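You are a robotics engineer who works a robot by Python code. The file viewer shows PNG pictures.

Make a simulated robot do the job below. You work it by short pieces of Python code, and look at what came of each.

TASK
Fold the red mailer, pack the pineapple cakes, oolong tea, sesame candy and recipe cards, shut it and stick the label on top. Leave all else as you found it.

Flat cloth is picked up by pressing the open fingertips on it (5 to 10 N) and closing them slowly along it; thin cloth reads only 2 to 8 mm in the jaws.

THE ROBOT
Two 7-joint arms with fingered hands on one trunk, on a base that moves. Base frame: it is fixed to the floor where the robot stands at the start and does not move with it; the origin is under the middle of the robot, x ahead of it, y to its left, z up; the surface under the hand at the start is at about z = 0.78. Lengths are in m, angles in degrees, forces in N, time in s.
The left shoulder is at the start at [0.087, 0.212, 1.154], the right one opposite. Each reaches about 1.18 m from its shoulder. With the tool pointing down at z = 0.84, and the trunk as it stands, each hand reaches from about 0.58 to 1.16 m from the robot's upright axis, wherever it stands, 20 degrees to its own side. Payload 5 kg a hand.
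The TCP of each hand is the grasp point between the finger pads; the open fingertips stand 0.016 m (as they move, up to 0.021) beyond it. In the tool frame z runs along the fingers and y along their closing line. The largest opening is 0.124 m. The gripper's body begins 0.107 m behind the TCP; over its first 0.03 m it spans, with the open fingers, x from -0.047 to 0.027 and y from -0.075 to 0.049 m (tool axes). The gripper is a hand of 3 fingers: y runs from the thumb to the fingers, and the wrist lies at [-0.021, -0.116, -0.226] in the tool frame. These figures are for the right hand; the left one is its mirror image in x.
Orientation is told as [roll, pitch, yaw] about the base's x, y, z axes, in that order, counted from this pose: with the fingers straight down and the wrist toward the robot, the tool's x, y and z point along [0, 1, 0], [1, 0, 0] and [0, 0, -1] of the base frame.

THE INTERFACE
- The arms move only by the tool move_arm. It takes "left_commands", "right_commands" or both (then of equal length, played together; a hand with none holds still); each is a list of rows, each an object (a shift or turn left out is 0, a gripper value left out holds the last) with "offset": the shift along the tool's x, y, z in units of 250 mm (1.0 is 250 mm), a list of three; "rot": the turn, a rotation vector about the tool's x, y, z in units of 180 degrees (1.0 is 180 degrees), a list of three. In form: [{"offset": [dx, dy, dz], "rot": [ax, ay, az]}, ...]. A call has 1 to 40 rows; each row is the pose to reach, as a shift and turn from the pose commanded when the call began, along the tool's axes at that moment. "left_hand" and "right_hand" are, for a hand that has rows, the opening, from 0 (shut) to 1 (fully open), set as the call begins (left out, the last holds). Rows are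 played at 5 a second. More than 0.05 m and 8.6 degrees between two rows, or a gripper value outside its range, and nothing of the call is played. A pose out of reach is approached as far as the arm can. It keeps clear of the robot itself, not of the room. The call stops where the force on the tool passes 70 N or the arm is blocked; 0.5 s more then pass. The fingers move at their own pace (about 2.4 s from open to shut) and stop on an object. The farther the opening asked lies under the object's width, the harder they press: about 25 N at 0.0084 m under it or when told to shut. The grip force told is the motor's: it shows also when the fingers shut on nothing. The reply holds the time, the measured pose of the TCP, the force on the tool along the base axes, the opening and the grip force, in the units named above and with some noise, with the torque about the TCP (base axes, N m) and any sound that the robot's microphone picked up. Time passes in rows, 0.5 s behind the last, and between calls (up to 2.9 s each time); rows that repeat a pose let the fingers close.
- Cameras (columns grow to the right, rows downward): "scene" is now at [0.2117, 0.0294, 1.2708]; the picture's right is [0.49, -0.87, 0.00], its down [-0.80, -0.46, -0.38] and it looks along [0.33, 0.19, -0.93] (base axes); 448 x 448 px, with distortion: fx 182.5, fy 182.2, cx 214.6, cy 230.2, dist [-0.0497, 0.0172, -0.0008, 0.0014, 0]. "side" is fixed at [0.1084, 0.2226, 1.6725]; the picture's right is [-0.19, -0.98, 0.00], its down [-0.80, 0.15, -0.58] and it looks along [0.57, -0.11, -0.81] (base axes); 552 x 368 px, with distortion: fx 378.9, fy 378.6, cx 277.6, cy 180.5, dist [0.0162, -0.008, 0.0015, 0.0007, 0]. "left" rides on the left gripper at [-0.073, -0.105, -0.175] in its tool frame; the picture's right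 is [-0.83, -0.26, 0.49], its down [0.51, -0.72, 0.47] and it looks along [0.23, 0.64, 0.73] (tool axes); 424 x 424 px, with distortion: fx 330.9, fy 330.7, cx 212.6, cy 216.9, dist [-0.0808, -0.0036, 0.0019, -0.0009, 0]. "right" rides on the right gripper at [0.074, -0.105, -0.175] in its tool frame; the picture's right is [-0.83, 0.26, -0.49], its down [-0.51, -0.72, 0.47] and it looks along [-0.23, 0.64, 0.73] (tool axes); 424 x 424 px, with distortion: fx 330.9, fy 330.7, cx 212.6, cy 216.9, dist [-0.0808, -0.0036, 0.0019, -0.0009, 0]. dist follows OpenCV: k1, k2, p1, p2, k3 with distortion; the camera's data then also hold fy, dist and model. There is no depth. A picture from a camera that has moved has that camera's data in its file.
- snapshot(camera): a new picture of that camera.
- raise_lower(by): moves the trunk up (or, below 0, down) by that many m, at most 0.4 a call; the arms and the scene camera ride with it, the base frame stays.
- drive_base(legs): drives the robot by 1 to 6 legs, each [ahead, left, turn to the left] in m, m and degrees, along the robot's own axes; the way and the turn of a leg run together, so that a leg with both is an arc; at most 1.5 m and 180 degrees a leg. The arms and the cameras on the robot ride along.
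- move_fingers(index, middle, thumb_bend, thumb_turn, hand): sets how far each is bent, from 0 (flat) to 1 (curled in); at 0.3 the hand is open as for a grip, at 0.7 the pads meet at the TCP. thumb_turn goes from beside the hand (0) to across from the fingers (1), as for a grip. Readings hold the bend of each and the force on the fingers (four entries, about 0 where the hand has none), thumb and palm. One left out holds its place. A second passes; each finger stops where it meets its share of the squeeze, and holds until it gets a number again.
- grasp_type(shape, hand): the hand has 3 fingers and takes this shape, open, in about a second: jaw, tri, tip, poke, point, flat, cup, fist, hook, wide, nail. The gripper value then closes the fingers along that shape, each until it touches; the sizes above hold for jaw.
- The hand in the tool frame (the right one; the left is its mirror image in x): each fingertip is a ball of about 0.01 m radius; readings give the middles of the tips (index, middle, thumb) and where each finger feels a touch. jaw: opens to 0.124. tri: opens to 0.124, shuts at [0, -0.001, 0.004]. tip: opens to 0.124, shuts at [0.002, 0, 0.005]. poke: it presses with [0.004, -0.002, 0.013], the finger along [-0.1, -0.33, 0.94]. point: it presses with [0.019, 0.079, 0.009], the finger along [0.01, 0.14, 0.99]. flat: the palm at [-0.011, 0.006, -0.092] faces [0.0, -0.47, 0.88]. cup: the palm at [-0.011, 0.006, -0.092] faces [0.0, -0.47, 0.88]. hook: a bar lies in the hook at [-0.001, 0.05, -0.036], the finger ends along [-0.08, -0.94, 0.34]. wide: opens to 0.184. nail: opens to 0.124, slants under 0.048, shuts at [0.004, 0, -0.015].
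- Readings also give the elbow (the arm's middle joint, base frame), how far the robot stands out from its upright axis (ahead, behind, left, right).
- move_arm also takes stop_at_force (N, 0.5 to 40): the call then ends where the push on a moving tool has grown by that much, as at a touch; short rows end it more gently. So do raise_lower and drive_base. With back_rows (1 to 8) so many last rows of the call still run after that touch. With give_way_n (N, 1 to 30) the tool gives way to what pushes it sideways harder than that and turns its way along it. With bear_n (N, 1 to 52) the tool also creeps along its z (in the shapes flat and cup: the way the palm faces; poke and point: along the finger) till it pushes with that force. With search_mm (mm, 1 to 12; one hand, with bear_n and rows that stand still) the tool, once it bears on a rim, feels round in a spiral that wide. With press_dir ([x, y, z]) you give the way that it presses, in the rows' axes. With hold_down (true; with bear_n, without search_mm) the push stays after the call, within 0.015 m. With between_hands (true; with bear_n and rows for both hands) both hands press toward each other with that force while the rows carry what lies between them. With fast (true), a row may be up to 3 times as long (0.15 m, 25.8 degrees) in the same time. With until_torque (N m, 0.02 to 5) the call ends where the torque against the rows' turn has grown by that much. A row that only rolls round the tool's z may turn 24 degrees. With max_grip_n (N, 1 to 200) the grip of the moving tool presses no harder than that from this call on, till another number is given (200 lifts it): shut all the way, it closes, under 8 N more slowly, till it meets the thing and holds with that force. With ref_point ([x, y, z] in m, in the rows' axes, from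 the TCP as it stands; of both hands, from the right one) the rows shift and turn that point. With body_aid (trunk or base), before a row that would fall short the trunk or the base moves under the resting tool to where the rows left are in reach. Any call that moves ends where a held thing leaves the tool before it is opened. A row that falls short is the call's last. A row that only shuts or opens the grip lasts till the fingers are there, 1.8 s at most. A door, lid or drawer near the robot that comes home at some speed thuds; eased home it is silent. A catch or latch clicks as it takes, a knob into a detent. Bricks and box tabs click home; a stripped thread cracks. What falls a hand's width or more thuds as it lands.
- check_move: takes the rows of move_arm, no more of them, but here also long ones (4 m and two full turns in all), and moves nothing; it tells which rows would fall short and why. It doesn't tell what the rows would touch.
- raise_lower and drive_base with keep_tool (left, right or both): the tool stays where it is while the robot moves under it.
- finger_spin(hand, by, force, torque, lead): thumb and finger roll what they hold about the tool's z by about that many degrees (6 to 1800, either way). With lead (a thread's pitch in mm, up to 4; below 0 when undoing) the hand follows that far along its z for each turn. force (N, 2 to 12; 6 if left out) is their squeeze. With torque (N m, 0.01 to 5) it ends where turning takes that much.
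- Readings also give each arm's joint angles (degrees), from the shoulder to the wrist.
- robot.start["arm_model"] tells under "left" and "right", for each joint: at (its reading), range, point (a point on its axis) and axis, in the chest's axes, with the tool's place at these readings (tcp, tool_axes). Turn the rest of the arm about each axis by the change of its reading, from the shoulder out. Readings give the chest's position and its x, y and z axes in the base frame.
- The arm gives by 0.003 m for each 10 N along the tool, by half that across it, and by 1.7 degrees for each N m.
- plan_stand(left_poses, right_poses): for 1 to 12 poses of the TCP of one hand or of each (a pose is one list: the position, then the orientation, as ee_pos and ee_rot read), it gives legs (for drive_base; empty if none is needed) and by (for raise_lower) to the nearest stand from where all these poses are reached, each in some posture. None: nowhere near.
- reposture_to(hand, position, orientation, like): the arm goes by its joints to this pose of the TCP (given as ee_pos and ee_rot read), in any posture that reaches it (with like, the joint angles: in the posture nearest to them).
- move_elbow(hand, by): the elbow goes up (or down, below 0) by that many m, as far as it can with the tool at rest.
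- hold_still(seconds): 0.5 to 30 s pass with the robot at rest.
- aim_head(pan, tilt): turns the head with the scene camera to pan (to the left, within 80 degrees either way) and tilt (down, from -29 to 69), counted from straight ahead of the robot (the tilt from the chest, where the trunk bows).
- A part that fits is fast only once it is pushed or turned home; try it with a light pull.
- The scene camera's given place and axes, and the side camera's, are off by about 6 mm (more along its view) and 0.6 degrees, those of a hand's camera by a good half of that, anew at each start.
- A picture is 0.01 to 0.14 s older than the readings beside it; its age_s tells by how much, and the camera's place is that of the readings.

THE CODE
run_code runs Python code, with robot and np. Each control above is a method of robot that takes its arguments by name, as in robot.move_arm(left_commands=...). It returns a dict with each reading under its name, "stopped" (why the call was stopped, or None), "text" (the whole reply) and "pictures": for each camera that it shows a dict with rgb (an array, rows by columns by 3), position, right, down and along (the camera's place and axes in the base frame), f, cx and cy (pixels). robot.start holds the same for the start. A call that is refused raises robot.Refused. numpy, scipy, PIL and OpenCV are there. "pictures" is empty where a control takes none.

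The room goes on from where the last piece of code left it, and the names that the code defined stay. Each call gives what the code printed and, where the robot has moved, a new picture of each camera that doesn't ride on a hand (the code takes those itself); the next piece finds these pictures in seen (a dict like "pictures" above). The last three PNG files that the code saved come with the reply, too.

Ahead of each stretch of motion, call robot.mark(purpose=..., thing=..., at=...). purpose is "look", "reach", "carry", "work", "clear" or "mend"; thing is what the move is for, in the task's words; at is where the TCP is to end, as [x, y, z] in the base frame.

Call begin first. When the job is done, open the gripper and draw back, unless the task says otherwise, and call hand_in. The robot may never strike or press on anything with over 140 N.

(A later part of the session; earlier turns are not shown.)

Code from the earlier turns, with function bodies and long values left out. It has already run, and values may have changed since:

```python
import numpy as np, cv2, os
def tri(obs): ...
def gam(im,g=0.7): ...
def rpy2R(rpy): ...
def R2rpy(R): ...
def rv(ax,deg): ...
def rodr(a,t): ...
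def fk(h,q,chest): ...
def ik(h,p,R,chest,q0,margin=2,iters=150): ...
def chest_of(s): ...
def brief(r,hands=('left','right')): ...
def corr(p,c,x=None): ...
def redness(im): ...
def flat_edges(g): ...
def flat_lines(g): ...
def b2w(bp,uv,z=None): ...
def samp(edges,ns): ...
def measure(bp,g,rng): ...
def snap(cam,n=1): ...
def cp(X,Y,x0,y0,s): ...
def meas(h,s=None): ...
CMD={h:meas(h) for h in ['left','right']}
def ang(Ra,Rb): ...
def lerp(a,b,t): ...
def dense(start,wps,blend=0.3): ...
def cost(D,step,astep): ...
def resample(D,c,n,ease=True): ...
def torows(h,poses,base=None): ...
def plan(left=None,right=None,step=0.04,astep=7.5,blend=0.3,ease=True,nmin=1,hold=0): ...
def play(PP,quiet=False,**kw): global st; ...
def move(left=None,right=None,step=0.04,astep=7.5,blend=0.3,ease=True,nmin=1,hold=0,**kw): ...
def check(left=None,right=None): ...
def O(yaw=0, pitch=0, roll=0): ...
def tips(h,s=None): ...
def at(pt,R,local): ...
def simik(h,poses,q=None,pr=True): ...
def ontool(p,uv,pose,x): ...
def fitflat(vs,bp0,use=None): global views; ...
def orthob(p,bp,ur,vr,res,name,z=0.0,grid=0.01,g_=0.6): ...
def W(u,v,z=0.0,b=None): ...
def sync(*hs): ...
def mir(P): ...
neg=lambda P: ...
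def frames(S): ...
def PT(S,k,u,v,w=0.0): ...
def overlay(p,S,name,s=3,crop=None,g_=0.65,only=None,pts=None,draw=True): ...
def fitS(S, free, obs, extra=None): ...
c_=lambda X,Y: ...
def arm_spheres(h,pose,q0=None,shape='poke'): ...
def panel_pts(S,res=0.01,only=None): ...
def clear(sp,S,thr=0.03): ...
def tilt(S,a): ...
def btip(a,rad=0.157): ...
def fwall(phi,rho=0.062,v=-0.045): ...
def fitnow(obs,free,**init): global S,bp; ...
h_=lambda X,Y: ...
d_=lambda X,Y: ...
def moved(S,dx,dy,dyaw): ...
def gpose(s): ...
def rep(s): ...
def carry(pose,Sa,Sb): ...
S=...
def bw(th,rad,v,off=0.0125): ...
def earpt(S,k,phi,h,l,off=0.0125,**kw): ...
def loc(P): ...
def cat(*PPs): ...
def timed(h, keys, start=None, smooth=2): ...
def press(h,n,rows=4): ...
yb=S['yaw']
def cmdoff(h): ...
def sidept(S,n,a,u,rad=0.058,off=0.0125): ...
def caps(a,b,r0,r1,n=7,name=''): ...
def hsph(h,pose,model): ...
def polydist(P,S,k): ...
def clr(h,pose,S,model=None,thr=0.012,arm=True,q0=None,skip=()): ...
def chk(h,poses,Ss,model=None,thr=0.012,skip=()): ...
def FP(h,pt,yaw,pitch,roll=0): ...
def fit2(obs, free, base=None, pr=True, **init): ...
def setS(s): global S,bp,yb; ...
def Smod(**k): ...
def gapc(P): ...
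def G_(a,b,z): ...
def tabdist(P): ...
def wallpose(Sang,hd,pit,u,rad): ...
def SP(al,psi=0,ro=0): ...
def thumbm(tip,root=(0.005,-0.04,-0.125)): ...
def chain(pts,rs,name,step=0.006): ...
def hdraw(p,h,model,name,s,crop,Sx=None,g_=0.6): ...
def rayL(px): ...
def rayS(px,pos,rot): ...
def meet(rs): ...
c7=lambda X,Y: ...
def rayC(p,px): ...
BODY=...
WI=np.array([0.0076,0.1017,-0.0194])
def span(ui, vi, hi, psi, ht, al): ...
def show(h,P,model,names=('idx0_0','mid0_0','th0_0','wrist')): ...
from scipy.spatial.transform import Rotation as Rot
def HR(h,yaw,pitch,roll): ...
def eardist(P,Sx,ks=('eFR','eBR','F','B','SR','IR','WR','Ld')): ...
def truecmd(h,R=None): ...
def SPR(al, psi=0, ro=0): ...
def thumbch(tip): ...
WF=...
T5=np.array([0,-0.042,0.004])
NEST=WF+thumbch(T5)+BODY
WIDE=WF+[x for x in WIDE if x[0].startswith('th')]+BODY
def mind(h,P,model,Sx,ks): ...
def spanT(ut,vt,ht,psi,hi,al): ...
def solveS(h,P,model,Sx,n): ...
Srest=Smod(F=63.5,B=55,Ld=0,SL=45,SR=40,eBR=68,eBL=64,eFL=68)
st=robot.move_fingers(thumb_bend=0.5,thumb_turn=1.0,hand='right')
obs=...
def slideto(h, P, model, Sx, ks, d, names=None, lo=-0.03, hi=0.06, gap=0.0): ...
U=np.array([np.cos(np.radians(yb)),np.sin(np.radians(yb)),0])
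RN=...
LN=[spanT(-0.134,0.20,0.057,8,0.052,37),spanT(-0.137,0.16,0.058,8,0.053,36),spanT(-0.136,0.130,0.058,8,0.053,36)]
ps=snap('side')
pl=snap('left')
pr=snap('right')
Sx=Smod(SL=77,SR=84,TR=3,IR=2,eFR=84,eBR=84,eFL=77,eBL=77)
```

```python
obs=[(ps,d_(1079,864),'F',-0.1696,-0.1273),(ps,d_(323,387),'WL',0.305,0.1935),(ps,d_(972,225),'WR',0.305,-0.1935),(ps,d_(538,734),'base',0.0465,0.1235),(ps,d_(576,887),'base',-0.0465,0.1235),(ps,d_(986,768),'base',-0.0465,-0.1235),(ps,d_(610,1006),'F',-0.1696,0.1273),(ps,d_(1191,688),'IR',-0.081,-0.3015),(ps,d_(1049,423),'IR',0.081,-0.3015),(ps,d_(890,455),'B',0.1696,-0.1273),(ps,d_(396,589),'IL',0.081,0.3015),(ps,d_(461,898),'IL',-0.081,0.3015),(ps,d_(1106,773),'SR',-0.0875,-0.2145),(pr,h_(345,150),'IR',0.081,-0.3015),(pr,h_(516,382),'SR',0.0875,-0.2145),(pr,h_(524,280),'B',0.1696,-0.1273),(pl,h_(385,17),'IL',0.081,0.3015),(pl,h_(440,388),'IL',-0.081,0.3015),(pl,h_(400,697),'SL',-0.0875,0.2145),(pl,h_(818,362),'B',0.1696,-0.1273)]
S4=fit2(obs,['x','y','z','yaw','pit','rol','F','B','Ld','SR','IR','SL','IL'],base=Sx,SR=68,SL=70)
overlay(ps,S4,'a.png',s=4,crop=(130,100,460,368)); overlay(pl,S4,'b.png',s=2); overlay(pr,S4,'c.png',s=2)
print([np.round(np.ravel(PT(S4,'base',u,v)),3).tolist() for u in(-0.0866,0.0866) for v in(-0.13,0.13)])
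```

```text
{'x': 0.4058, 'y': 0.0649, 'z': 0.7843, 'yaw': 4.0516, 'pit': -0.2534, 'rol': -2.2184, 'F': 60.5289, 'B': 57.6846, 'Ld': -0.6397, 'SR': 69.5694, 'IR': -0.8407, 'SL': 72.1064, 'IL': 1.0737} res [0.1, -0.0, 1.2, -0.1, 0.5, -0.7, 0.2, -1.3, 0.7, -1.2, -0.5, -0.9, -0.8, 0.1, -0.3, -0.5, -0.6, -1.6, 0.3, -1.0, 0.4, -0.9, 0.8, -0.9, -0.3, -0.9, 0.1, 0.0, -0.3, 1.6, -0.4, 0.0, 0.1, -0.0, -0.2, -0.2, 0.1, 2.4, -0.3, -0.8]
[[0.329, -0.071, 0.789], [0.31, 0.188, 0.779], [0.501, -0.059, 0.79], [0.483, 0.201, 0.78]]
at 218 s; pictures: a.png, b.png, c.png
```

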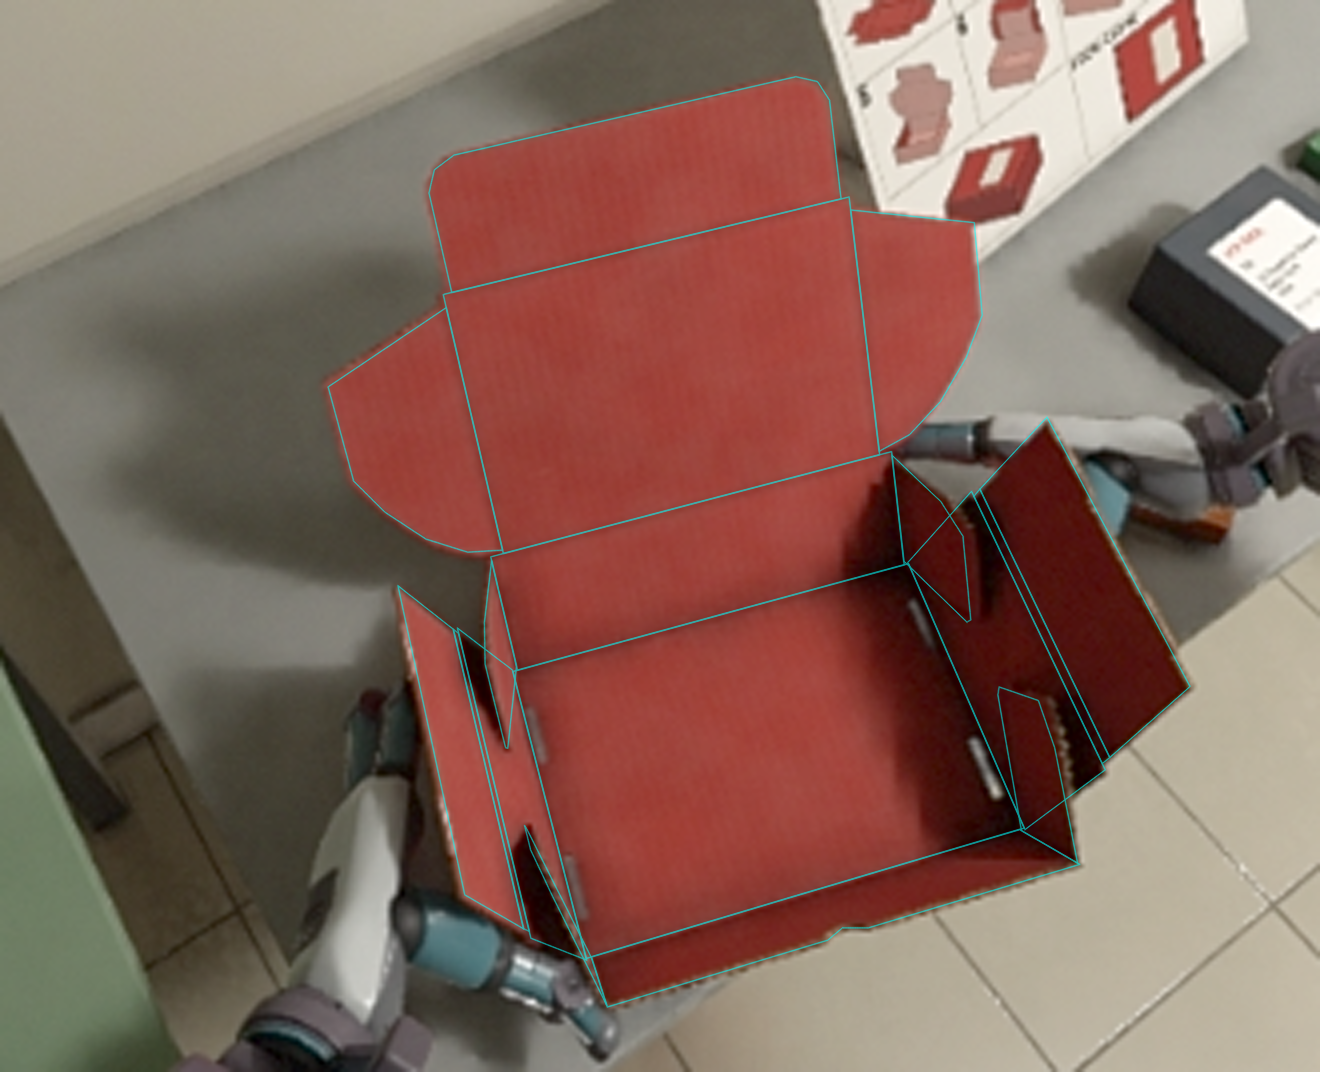

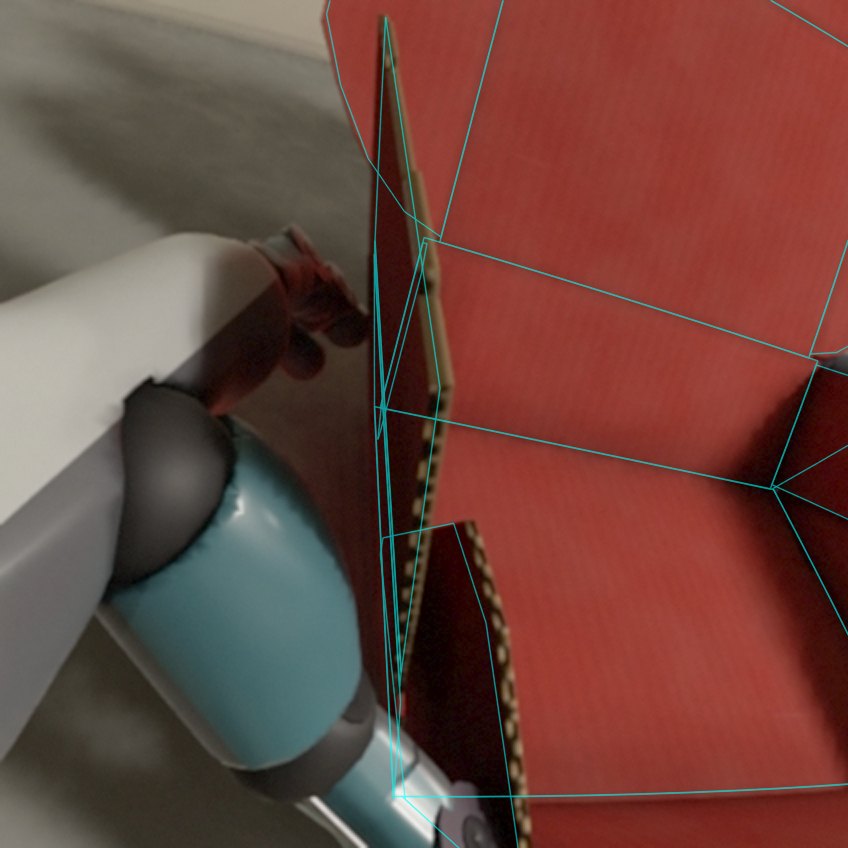

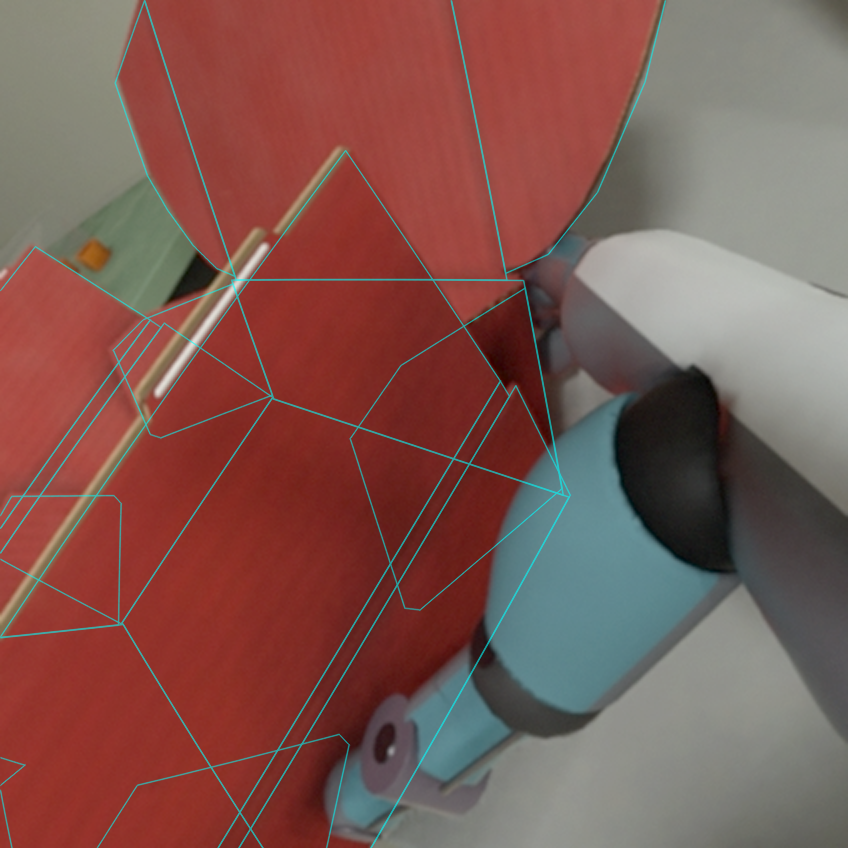

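```python
T5=np.array([-0.001,-0.068,0.003]); NEST=WF+thumbch(T5)+BODY
S5=dict(S4); S5.update(x=S4['x']+0.03*np.cos(np.radians(4)),y=S4['y']+0.03*np.sin(np.radians(4)),yaw=4.0,z=0.7825,pit=0,rol=0,F=86,B=87,Ld=-1,SL=89,SR=78,eFL=89,eBL=89,eFR=88,eBR=88,TR=1,IR=0,TL=1,IL=0)
setS(S5)
print('now',show('left',meas('left'),WIDE),show('right',meas('right'),NEST))
LF=spanT(-0.1035,0.1312,0.055,8,0.05,36)
RF=at(W(0.1005,-0.097,0.037),SPR(25,25.5,-9),WI)
print(show('left',LF,WIDE),mind('left',LF,WIDE,S,('F','SL','B','WL')))
print(show('right',RF,NEST),mind('right',RF,NEST,S,('B','SR','WR','Ld')),solveS('right',RF,NEST,S,'R'))
Rmid=lerp(CMD['right'],RF,0.3); Rmid=(np.array([Rmid[0][0],Rmid[0][1],RF[0][2]+0.001]),Rmid[1])
Lmid=lerp(CMD['left'],LF,0.3)
play({'right':timed('right',[(4,Rmid),(13,RF)],smooth=1),'left':timed('left',[(4,Lmid),(13,LF)],smooth=1)},stop_at_force=14)
print(st['right_fingertips'],st['right_bend'],st['right_touch'],st['left_touch'])
ps=snap('side'); pl=snap('left'); pr=snap('right')
overlay(ps,S,'a.png',s=4,crop=(130,100,460,368)); overlay(pl,S,'b.png',s=2); overlay(pr,S,'c.png',s=2)
```

```text
now {'mid0_0': [0.032, 0.176, 0.036], 'idx0_0': [0.036, 0.164, 0.055], 'th0_0': [-0.167, 0.135, 0.059], 'wrist': [-0.203, 0.31, 0.164]} {'mid0_0': [0.103, -0.1, 0.023], 'idx0_0': [0.103, -0.09, 0.044], 'th0_0': [-0.054, -0.156, 0.058], 'wrist': [0.019, -0.361, 0.145]}
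{'mid0_0': [0.096, 0.167, 0.031], 'idx0_0': [0.1, 0.155, 0.05], 'th0_0': [-0.103, 0.131, 0.055], 'wrist': [-0.136, 0.308, 0.16]} {'F': (-0.0, 'th0_1'), 'SL': (-0.0011, 'th0_2'), 'B': (0.0187, 'idx0_0'), 'WL': (0.0229, 'idx2_1')}
{'mid0_0': [0.1, -0.106, 0.016], 'idx0_0': [0.1, -0.097, 0.037], 'th0_0': [-0.06, -0.155, 0.046], 'wrist': [0.001, -0.365, 0.132]} {'B': (0.0007, 'idx0_0'), 'SR': (-0.0058, 'idx2_4'), 'WR': (0.0084, 'idx2_4'), 'Ld': (0.0158, 'idx2_1')} 85.0
t 220.9 stopped: None
right pos [0.4472, -0.0627, 0.8204] rot [65.2, 9.2, 29.6] F [1.7, -4.1, 0.2] T [0.15, -0.05, 0.01] gap 0.1563 gf 2.6 ff [2.1, 0.0, 0.1, 0.1, 2.0, 0.0] 
   q [40.1, 41.1, -33.2, 72.2, 114.7, -68.7, -9.5] elbow [0.0396, -0.3581, 1.0169]
left pos [0.4288, 0.1985, 0.8216] rot [-54.1, 3.1, 11.7] F [-2.6, 4.5, 0.5] T [-0.12, 0.02, -0.36] gap 0.1837 gf 0.0 ff [0.1, 0.0, 0.1, 0.0, 4.6, 0.0] 
   q [22.8, 36.8, -35.8, 109.3, 29.9, -32.2, 74.1] elbow [-0.0739, 0.6314, 0.9536]
  >> left joints allow a turn about the tool's z of: [330.0, -130.0]
  >> right joints allow a turn about the tool's z of: [160.0, -70.0]
[[0.0109, 0.1004, -0.0187], [-0.0147, 0.1015, -0.0183], [0.0114, -0.0683, 0.0027]] [0.15, 0.16, 0.33, 0.97] [[0.0189, 0.0558, -0.0707], None, [0.0167, -0.0636, 0.0101]] [None, None, [-0.0063, -0.0905, -0.0207]]
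at 221 s; pictures: scene, side, a.png, b.png, c.png
```

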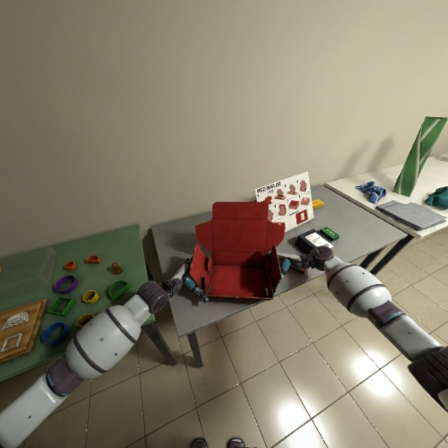

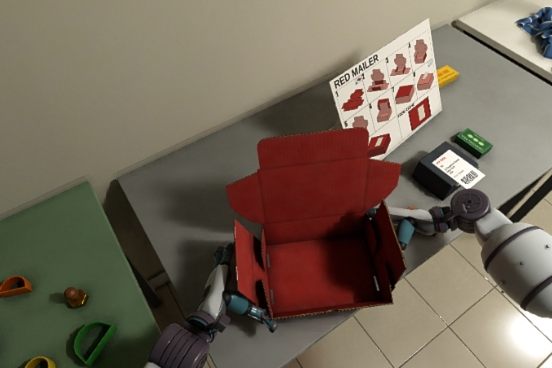

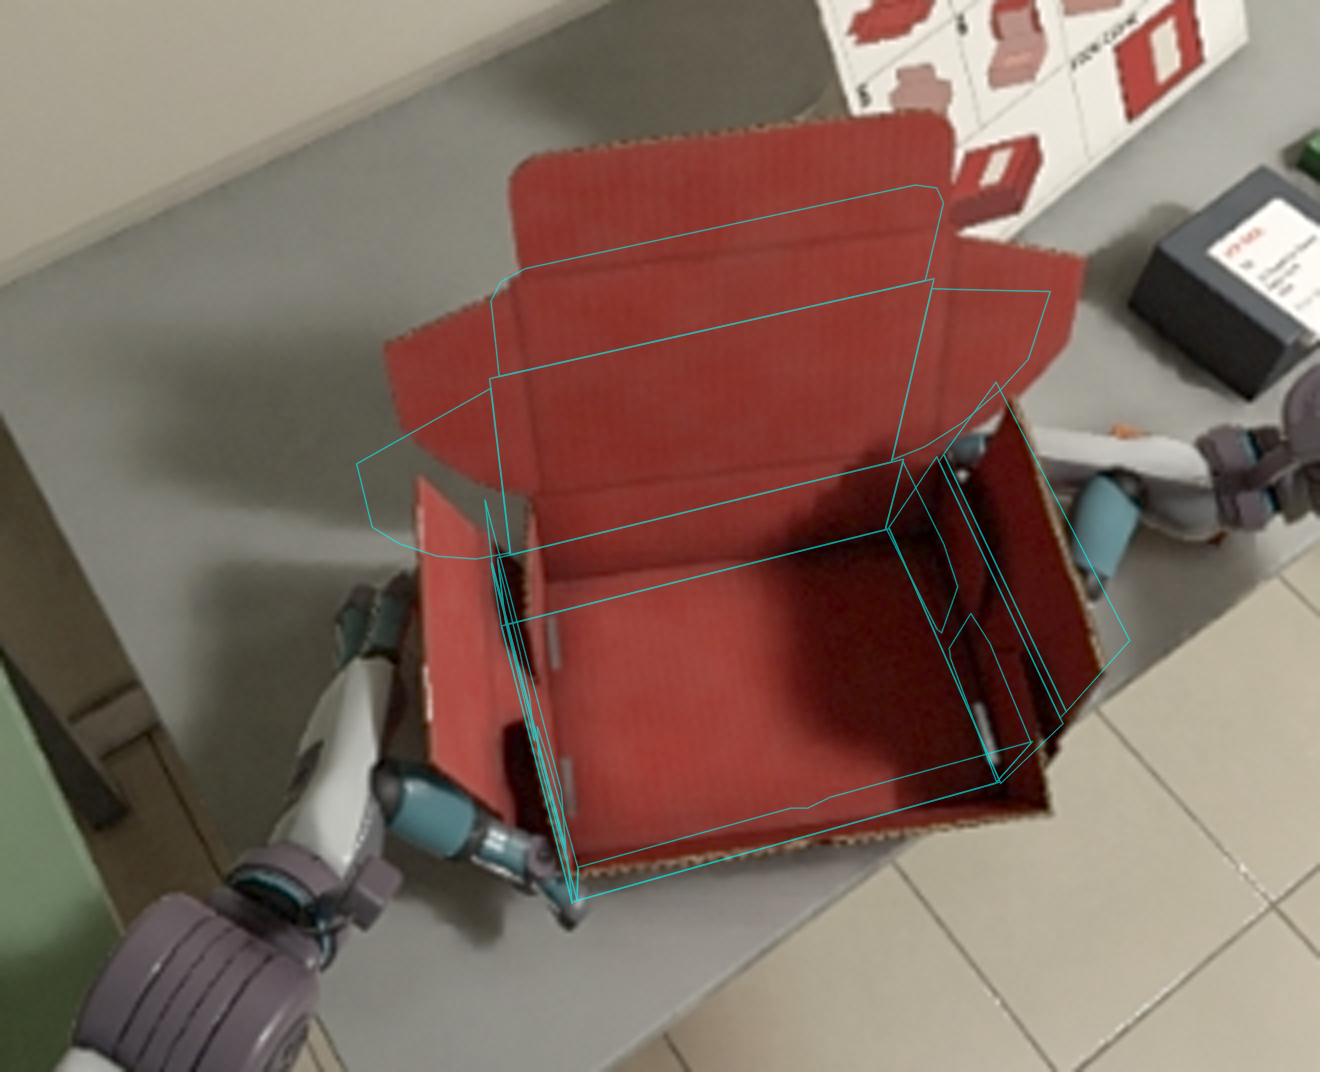

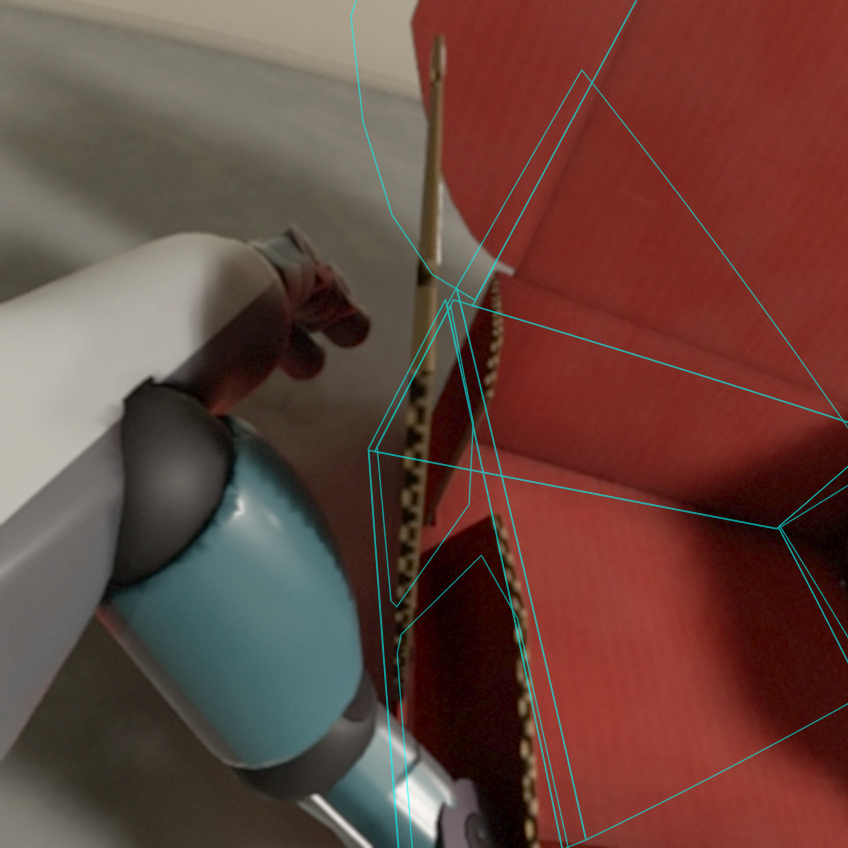

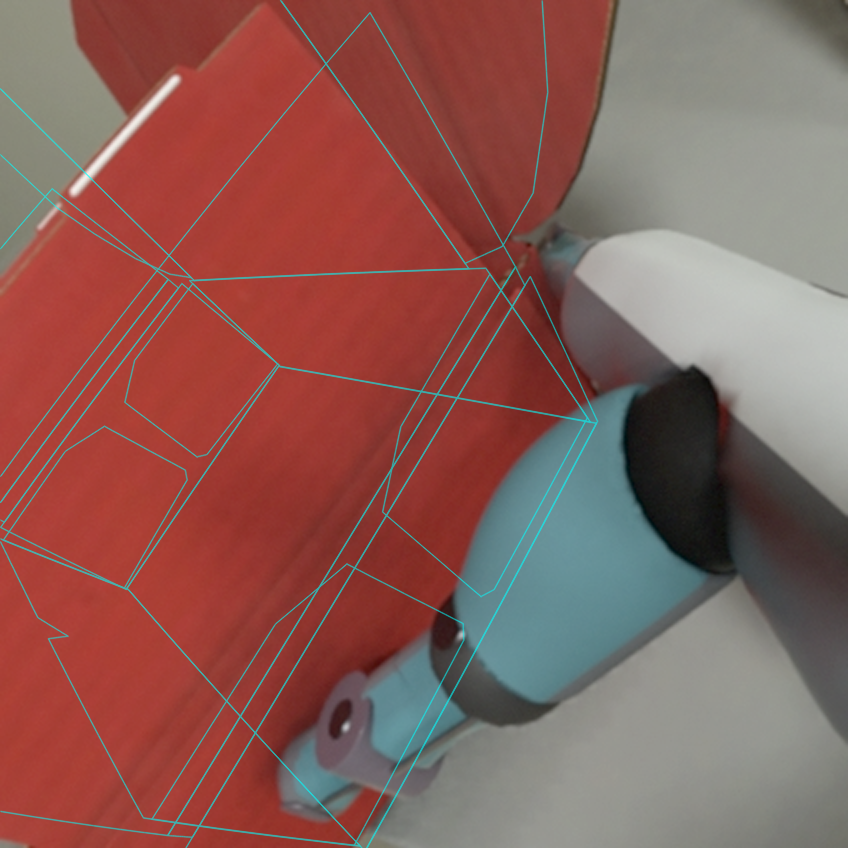

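```python
obs=[(ps,d_(1051,813),'F',-0.1696,-0.1273),(ps,d_(385,345),'WL',0.305,0.1935),(ps,d_(1086,257),'WR',0.305,-0.1935),(ps,d_(554,641),'base',0.0465,0.1235),(ps,d_(569,787),'base',-0.0465,0.1235),(ps,d_(986,733),'base',-0.0465,-0.1235),(ps,d_(576,875),'F',-0.1696,0.1273),(ps,d_(1009,398),'IR',0.081,-0.3015),(ps,d_(528,497),'B',0.1696,0.1273),(ps,d_(420,478),'IL',0.081,0.3015),(ps,d_(434,762),'IL',-0.081,0.3015),(ps,d_(1058,750),'SR',-0.0875,-0.2145),(ps,d_(547,580),'base',0.0866,0.128),(pr,h_(266,4),'IR',0.081,-0.3015),(pr,h_(531,245),'B',0.1696,-0.1273),(pl,h_(440,37),'IL',0.081,0.3015),(pl,h_(424,368),'IL',-0.081,0.3015),(pl,h_(497,272),'B',0.1696,0.1273),(pl,h_(432,525),'eBL',0.092,0.207)]
S4=fit2(obs,['x','y','z','yaw','pit','rol','F','B','Ld','SR','IR','SL','IL','eBL'],SR=80,SL=70,yaw=-4,F=75,B=78)
overlay(ps,S4,'a.png',s=4,crop=(130,100,460,368)); overlay(pl,S4,'b.png',s=2); overlay(pr,S4,'c.png',s=2)
print([np.round(np.ravel(PT(S4,'base',u,v)),3).tolist() for u in(-0.0866,0.0866) for v in(-0.13,0.13)])
setS(dict(S4,z=0.7825,pit=0,rol=0))
print('now',show('left',meas('left'),WIDE),show('right',meas('right'),NEST),loc(tips('right')))
print(mind('left',meas('left'),WIDE,S4,('F','SL','B','WL')),mind('right',meas('right'),NEST,S4,('B','SR','WR','Ld')))
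```

```text
{'x': 0.4408, 'y': 0.0524, 'z': 0.7876, 'yaw': -4.9106, 'pit': 0.4217, 'rol': -2.957, 'F': 66.842, 'B': 76.7824, 'Ld': -0.5993, 'SR': 84.3141, 'IR': 0.1033, 'SL': 67.2304, 'IL': 7.8735, 'eBL': 85.9941} res [0.2, 0.1, -0.2, 1.1, -1.0, -0.5, 0.3, -0.3, 0.3, -0.2, -0.3, 0.2, -2.1, 0.0, 0.5, -1.4, 0.5, -0.6, -0.6, -1.1, -0.7, -0.7, -0.0, -0.9, -1.2, 0.7, -0.3, -0.1, 0.5, 1.2, -0.1, -0.1, 0.1, 0.2, 0.2, -0.3, 0.0, -0.0]
[[0.343, -0.07, 0.795], [0.366, 0.189, 0.782], [0.516, -0.084, 0.794], [0.538, 0.174, 0.78]]
now {'mid0_0': [0.065, 0.196, 0.032], 'idx0_0': [0.071, 0.185, 0.051], 'th0_0': [-0.127, 0.13, 0.056], 'wrist': [-0.185, 0.3, 0.161]} {'mid0_0': [0.11, -0.077, 0.016], 'idx0_0': [0.109, -0.068, 0.036], 'th0_0': [-0.041, -0.15, 0.047], 'wrist': [0.053, -0.348, 0.131]} [[ 0.107 -0.067  0.039]
 [ 0.111 -0.077  0.016]
 [-0.042 -0.145  0.058]]
{'F': (-0.0004, 'th0_2'), 'SL': (-0.0013, 'th1_4'), 'B': (0.0506, 'idx0_0'), 'WL': (0.0513, 'idx0_2')} {'B': (-0.0072, 'idx2_5'), 'SR': (-0.0002, 'idx2_7'), 'WR': (0.0073, 'idx2_7'), 'Ld': (0.0073, 'idx2_5')}
at 221 s; pictures: a.png, b.png, c.png
```

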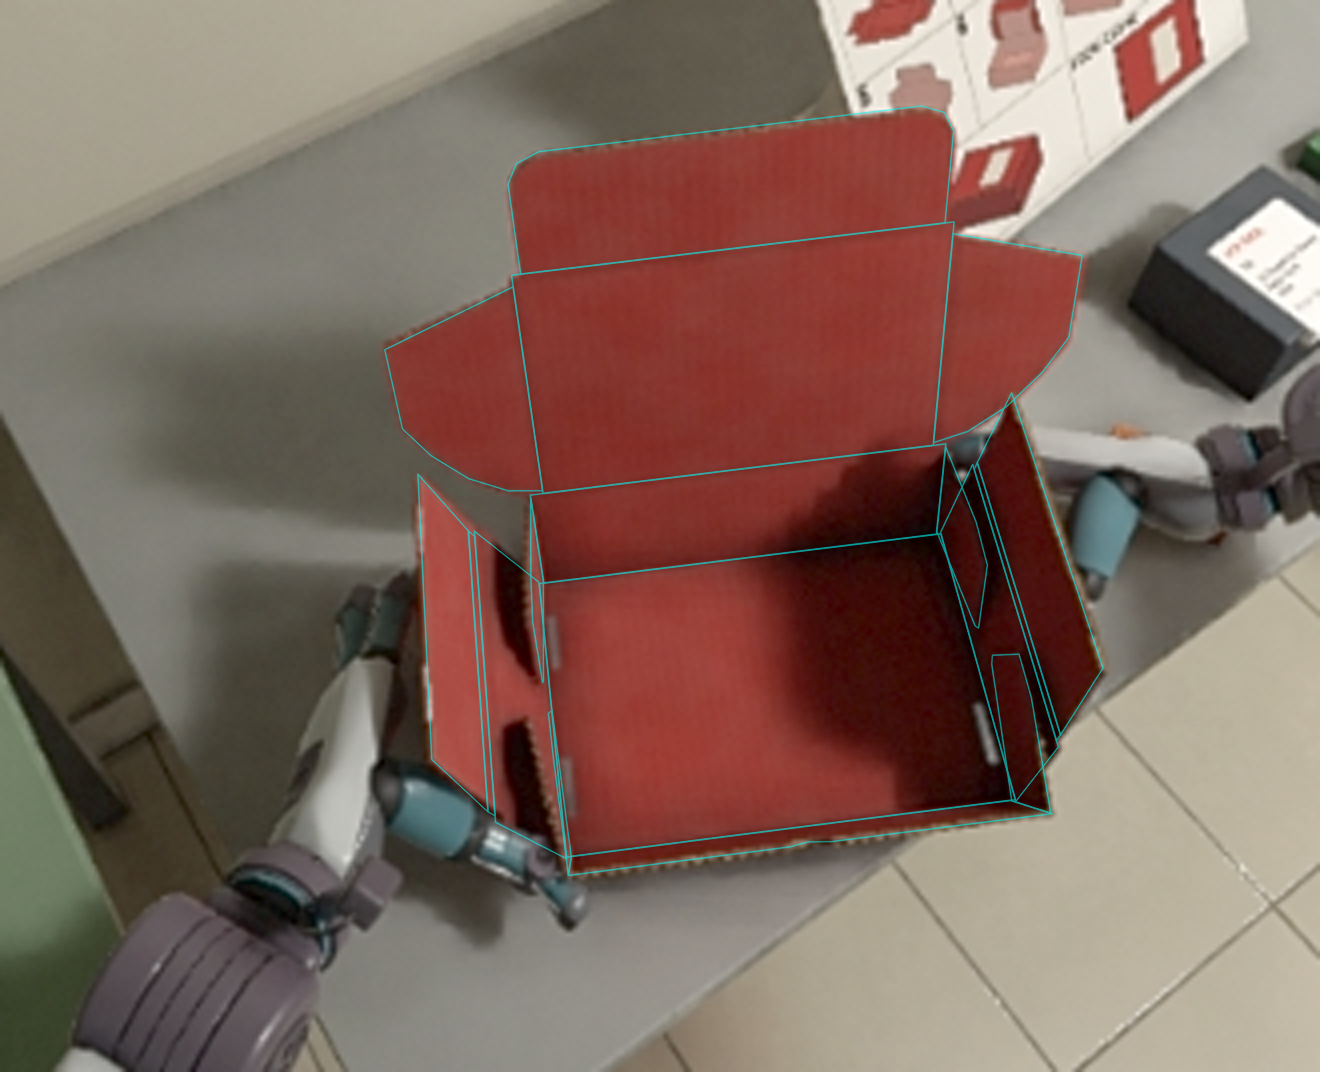

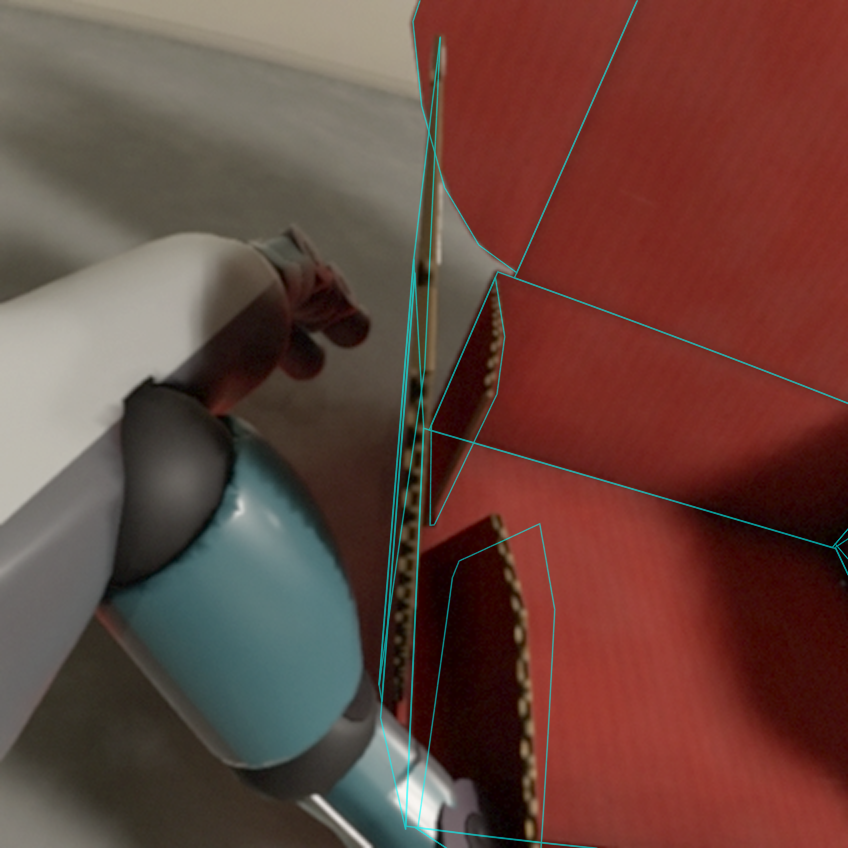

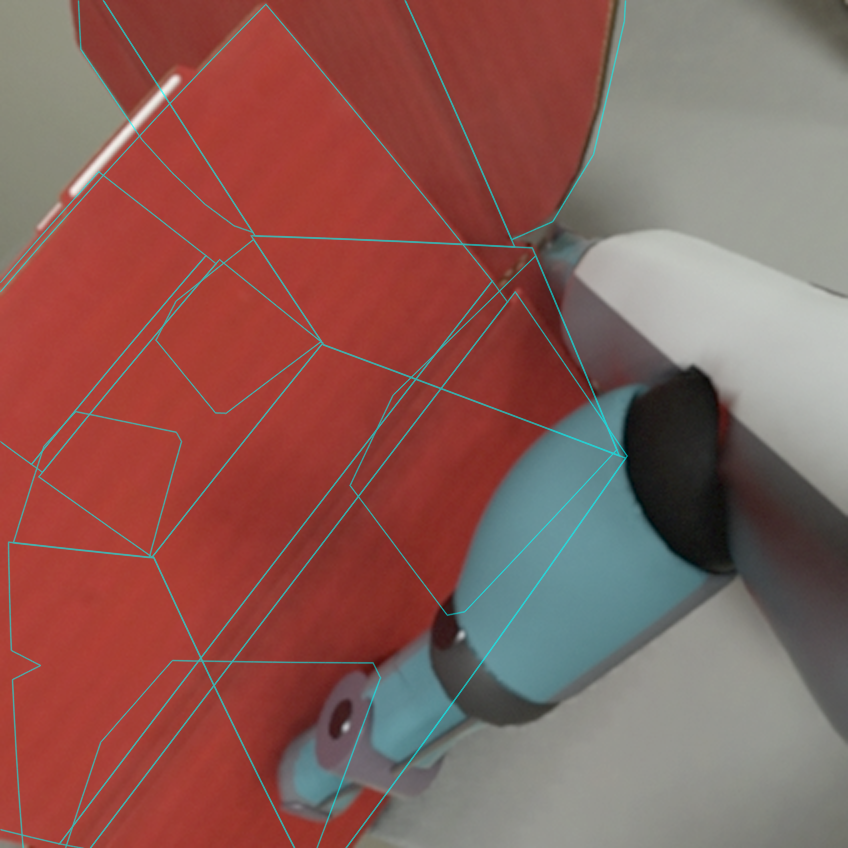

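```python
pR,RR=meas('right')
cR=pR+RR@np.array(st['right_touch'][0])
Rb,tb=frames(S4)['B']; qB=Rb.T@(cR-tb); print('contact on back wall',qB)
St=dict(S4,x=0.446,y=0.055,z=0.786,yaw=-1.0,pit=0,rol=-1.8,F=86,B=87,SL=89,SR=86,IL=1,eFL=89,eBL=89)
Rb2,tb2=frames(St)['B']; cR2=Rb2@qB+tb2
print(cR,cR2)
RR2=Rot.from_euler('z',1.5,degrees=True).as_matrix()@RR
RF=(cR2-RR2@np.array(st['right_touch'][0]),RR2)
setS(dict(St,z=0.7825,rol=0))
LF=spanT(-0.1025,0.1312,0.055,8,0.05,36)
print(RF[0]-pR,LF[0]-meas('left')[0])
print(show('right',RF,NEST),mind('right',RF,NEST,St,('B','SR','WR')),mind('left',LF,WIDE,St,('F','SL','B')))
```

```text
contact on back wall [ 0.1520199  -0.12846772  0.00244253]
[ 0.52938667 -0.08070676  0.85768871] [ 0.53136621 -0.07285756  0.85546105]
[ 0.00153633  0.00569163 -0.00222766] [ 0.02048176 -0.0136386  -0.0010985 ]
{'mid0_0': [0.1, -0.079, 0.013], 'idx0_0': [0.099, -0.07, 0.034], 'th0_0': [-0.054, -0.146, 0.044], 'wrist': [0.032, -0.348, 0.129]} {'B': (-0.0071, 'idx2_5'), 'SR': (-0.0094, 'idx2_6'), 'WR': (0.0069, 'idx2_8')} {'F': (-0.002, 'th0_1'), 'SL': (-0.0032, 'th0_2'), 'B': (0.0176, 'idx0_0')}
at 221 s; pictures: none, as the robot has not moved
```

```python
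dR=RF[0]-pR
RFc=(CMD['right'][0]+dR,Rot.from_euler('z',1.5,degrees=True).as_matrix()@CMD['right'][1])
play({'right':timed('right',[(7,RFc)],smooth=1),'left':timed('left',[(7,LF)],smooth=1)},stop_at_force=12)
print(st['right_fingertips'],st['right_bend'],st['right_touch'],st['left_touch'],st['left_fingertips'])
ps=snap('side'); pl=snap('left'); pr=snap('right')
overlay(ps,St,'a.png',s=4,crop=(130,100,460,368)); overlay(pl,St,'b.png',s=2); overlay(pr,St,'c.png',s=2)
```

```text
t 222.8 stopped: None
right pos [0.4485, -0.0562, 0.8196] rot [65.3, 9.6, 31.0] F [1.8, -3.6, -0.1] T [0.2, 0.14, -0.05] gap 0.1558 gf 2.4 ff [1.6, 0.0, 0.0, 0.0, 2.0, 1.6] 
   q [41.1, 40.1, -33.9, 70.9, 114.2, -70.0, -9.8] elbow [0.0451, -0.3484, 1.0162]
left pos [0.4509, 0.1872, 0.8218] rot [-54.3, 3.1, 6.8] F [-2.0, 4.3, -0.5] T [-0.14, -0.12, -0.3] gap 0.1837 gf 0.1 ff [0.1, 0.0, 0.1, 0.0, 4.6, 0.0] 
   q [30.0, 38.4, -41.8, 104.7, 39.2, -29.4, 68.2] elbow [-0.0308, 0.6403, 0.9751]
  >> left joints allow a turn about the tool's z of: [330.0, -140.0]
  >> right joints allow a turn about the tool's z of: [150.0, -70.0]
[[0.0109, 0.1004, -0.0187], [-0.0147, 0.1015, -0.0183], [-0.0005, -0.0683, 0.0026]] [0.15, 0.16, 0.18, 1.0] [[0.0179, 0.0343, -0.0852], None, [0.0037, -0.0624, 0.0083]] [None, None, [-0.006, -0.0879, -0.021]] [[-0.0082, 0.1009, -0.019], [0.0153, 0.1008, -0.018], [-0.0007, -0.1034, -0.0189]]
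at 223 s; pictures: scene, side, a.png, b.png, c.png
```

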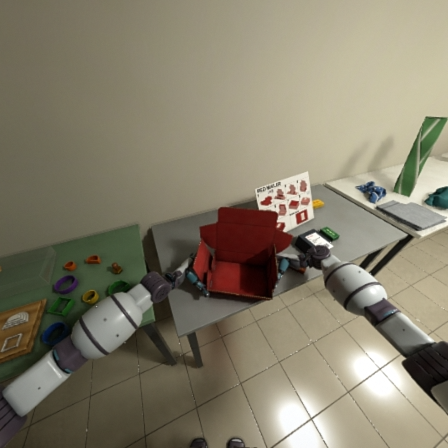

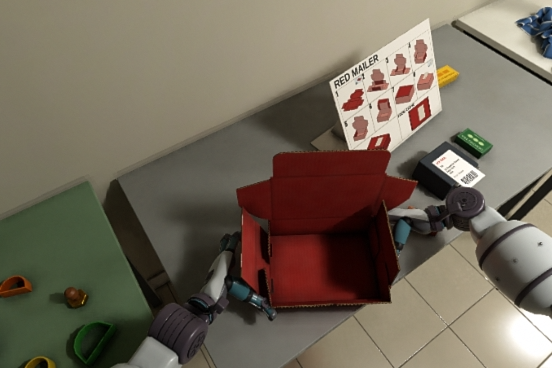

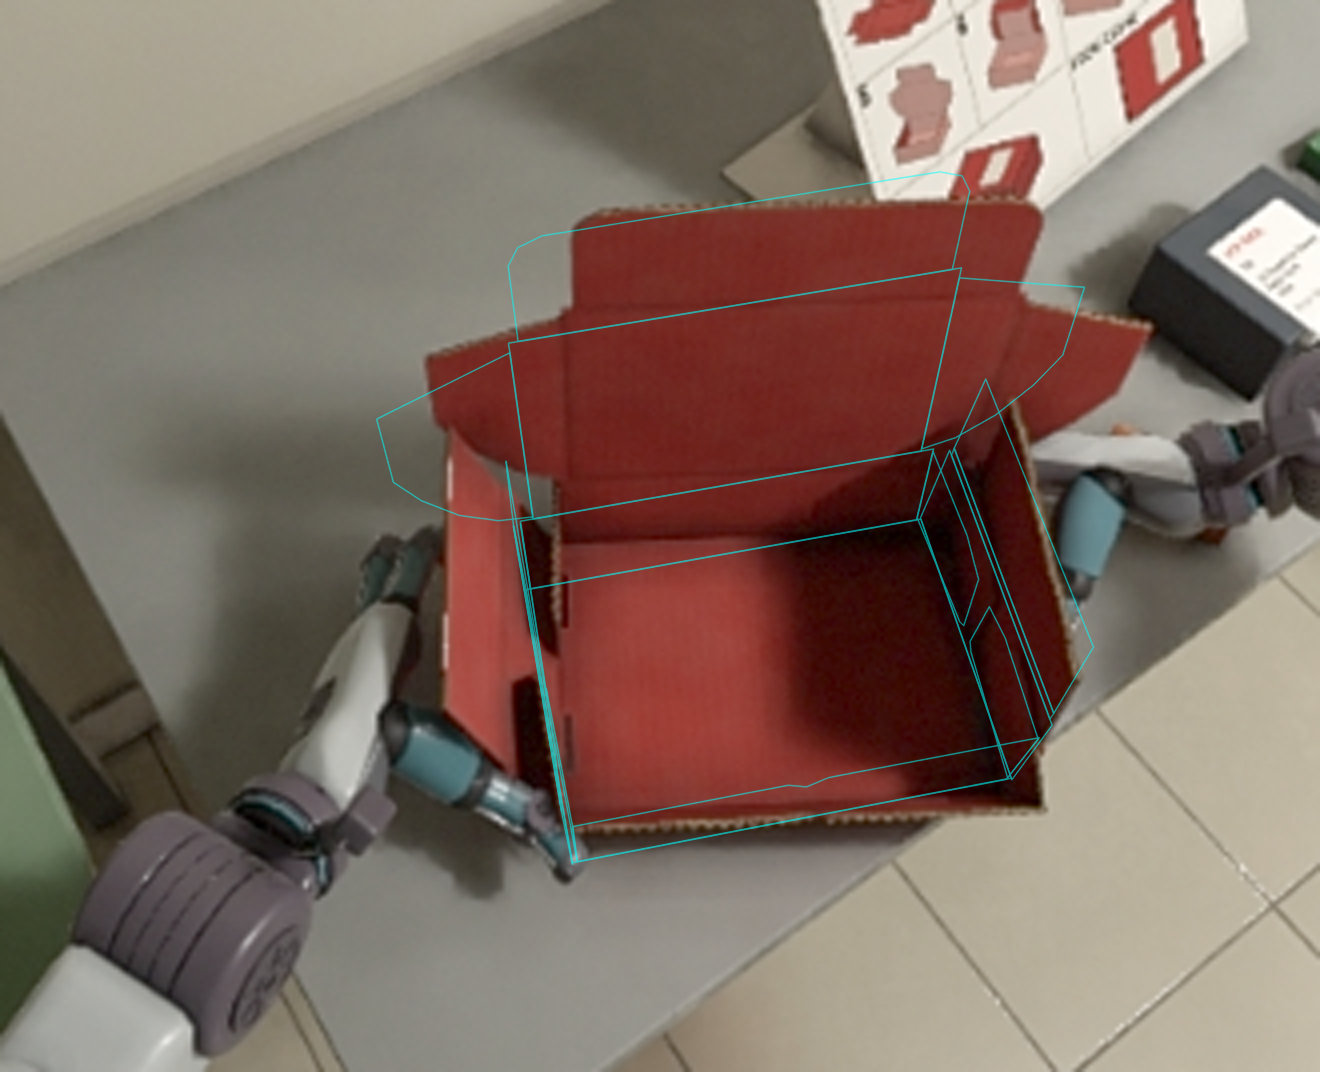

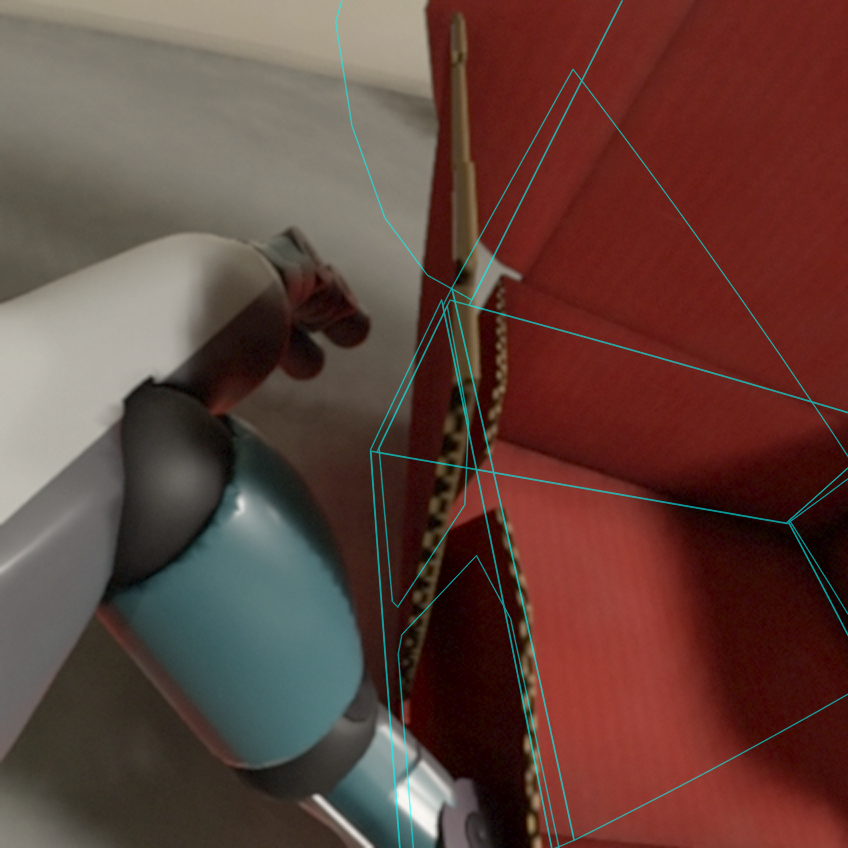

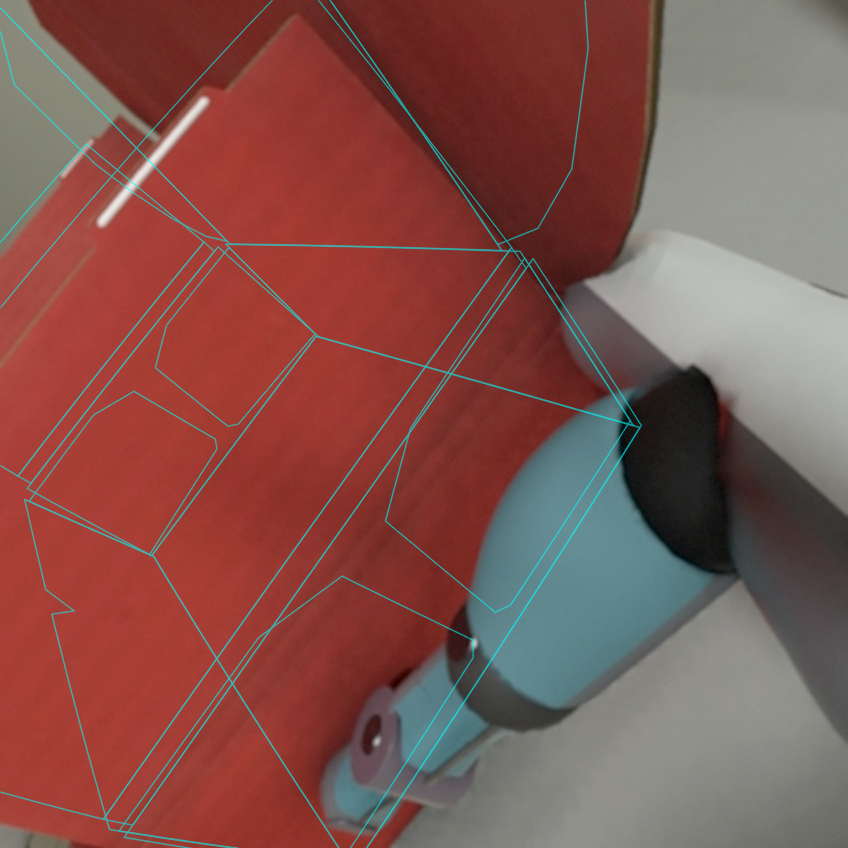

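```python
obs=[(ps,d_(1044,807),'F',-0.1696,-0.1273),(ps,d_(426,358),'WL',0.305,0.1935),(ps,d_(1153,326),'WR',0.305,-0.1935),(ps,d_(567,601),'base',0.0465,0.1235),(ps,d_(571,742),'base',-0.0465,0.1235),(ps,d_(573,830),'F',-0.1696,0.1273),(ps,d_(1014,402),'IR',0.081,-0.3015),(ps,d_(556,479),'B',0.1696,0.1273),(ps,d_(450,428),'IL',0.081,0.3015),(ps,d_(443,712),'IL',-0.081,0.3015),(ps,d_(562,544),'base',0.0866,0.128),(ps,d_(1079,680),'IR',-0.081,-0.3015),(pr,h_(297,14),'IR',0.081,-0.3015),(pl,h_(458,15),'IL',0.081,0.3015),(pl,h_(467,380),'IL',-0.081,0.3015),(pl,h_(500,280),'B',0.1696,0.1273),(pr,h_(120,117),'IL',0.081,0.3015)]
S4=fit2(obs,['x','y','z','yaw','pit','rol','F','B','Ld','SR','SL','IL'],SR=88,SL=72,yaw=-10,F=72,B=88,IR=0)
overlay(ps,S4,'a.png',s=4,crop=(130,100,460,368)); overlay(pl,S4,'b.png',s=2); overlay(pr,S4,'c.png',s=2)
print([np.round(np.ravel(PT(S4,'base',u,v)),3).tolist() for u in(-0.0866,0.0866) for v in(-0.13,0.13)])
setS(dict(S4,z=0.7825,pit=0,rol=0))
print('now',show('left',meas('left'),WIDE),show('right',meas('right'),NEST),loc(tips('right')))
print(mind('left',meas('left'),WIDE,S4,('F','SL','B','WL')),mind('right',meas('right'),NEST,S4,('B','SR','WR','Ld')))
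pR,RR=meas('right'); print([np.round(loc(pR+RR@np.array(t)),3) for t in st['right_touch'] if t])
pL,RL=meas('left'); print([np.round(loc(pL+RL@np.array(t)),3) for t in st['left_touch'] if t])
```

```text
{'x': 0.456, 'y': 0.0444, 'z': 0.784, 'yaw': -8.9119, 'pit': -1.541, 'rol': -0.3462, 'F': 68.145, 'B': 90.1879, 'Ld': -4.282, 'SR': 89.6253, 'SL': 71.3584, 'IL': -0.9127} res [0.3, 0.4, -0.3, 1.1, -1.4, -0.7, 0.0, -0.2, 0.2, 0.7, -1.6, -0.4, 0.2, -1.2, -0.0, 0.8, -0.1, -0.3, 0.6, -0.8, -1.0, -0.3, 0.3, -0.8, -0.1, 0.4, -0.3, -0.1, 0.0, 0.1, 1.9, -0.4, 0.6, -0.2]
[[0.35, -0.071, 0.782], [0.391, 0.186, 0.781], [0.521, -0.097, 0.787], [0.562, 0.159, 0.786]]
now {'mid0_0': [0.063, 0.19, 0.032], 'idx0_0': [0.068, 0.179, 0.051], 'th0_0': [-0.13, 0.128, 0.056], 'wrist': [-0.186, 0.299, 0.16]} {'mid0_0': [0.098, -0.055, 0.014], 'idx0_0': [0.096, -0.046, 0.035], 'th0_0': [-0.045, -0.142, 0.046], 'wrist': [0.067, -0.33, 0.131]} [[ 0.094 -0.045  0.038]
 [ 0.099 -0.054  0.015]
 [-0.045 -0.142  0.047]]
{'F': (0.0004, 'th0_2'), 'SL': (0.002, 'th1_4'), 'B': (0.0427, 'idx0_0'), 'WL': (0.0453, 'idx1_1')} {'B': (-0.0085, 'idx2_9'), 'SR': (-0.0105, 'idx2_10'), 'WR': (-0.0066, 'idx2_10'), 'Ld': (-0.0031, 'idx2_8')}
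[array([[ 0.086, -0.127,  0.083]]), array([[-0.045, -0.133,  0.047]])]
[array([[-0.114,  0.13 ,  0.061]])]
at 223 s; pictures: a.png, b.png, c.png
```

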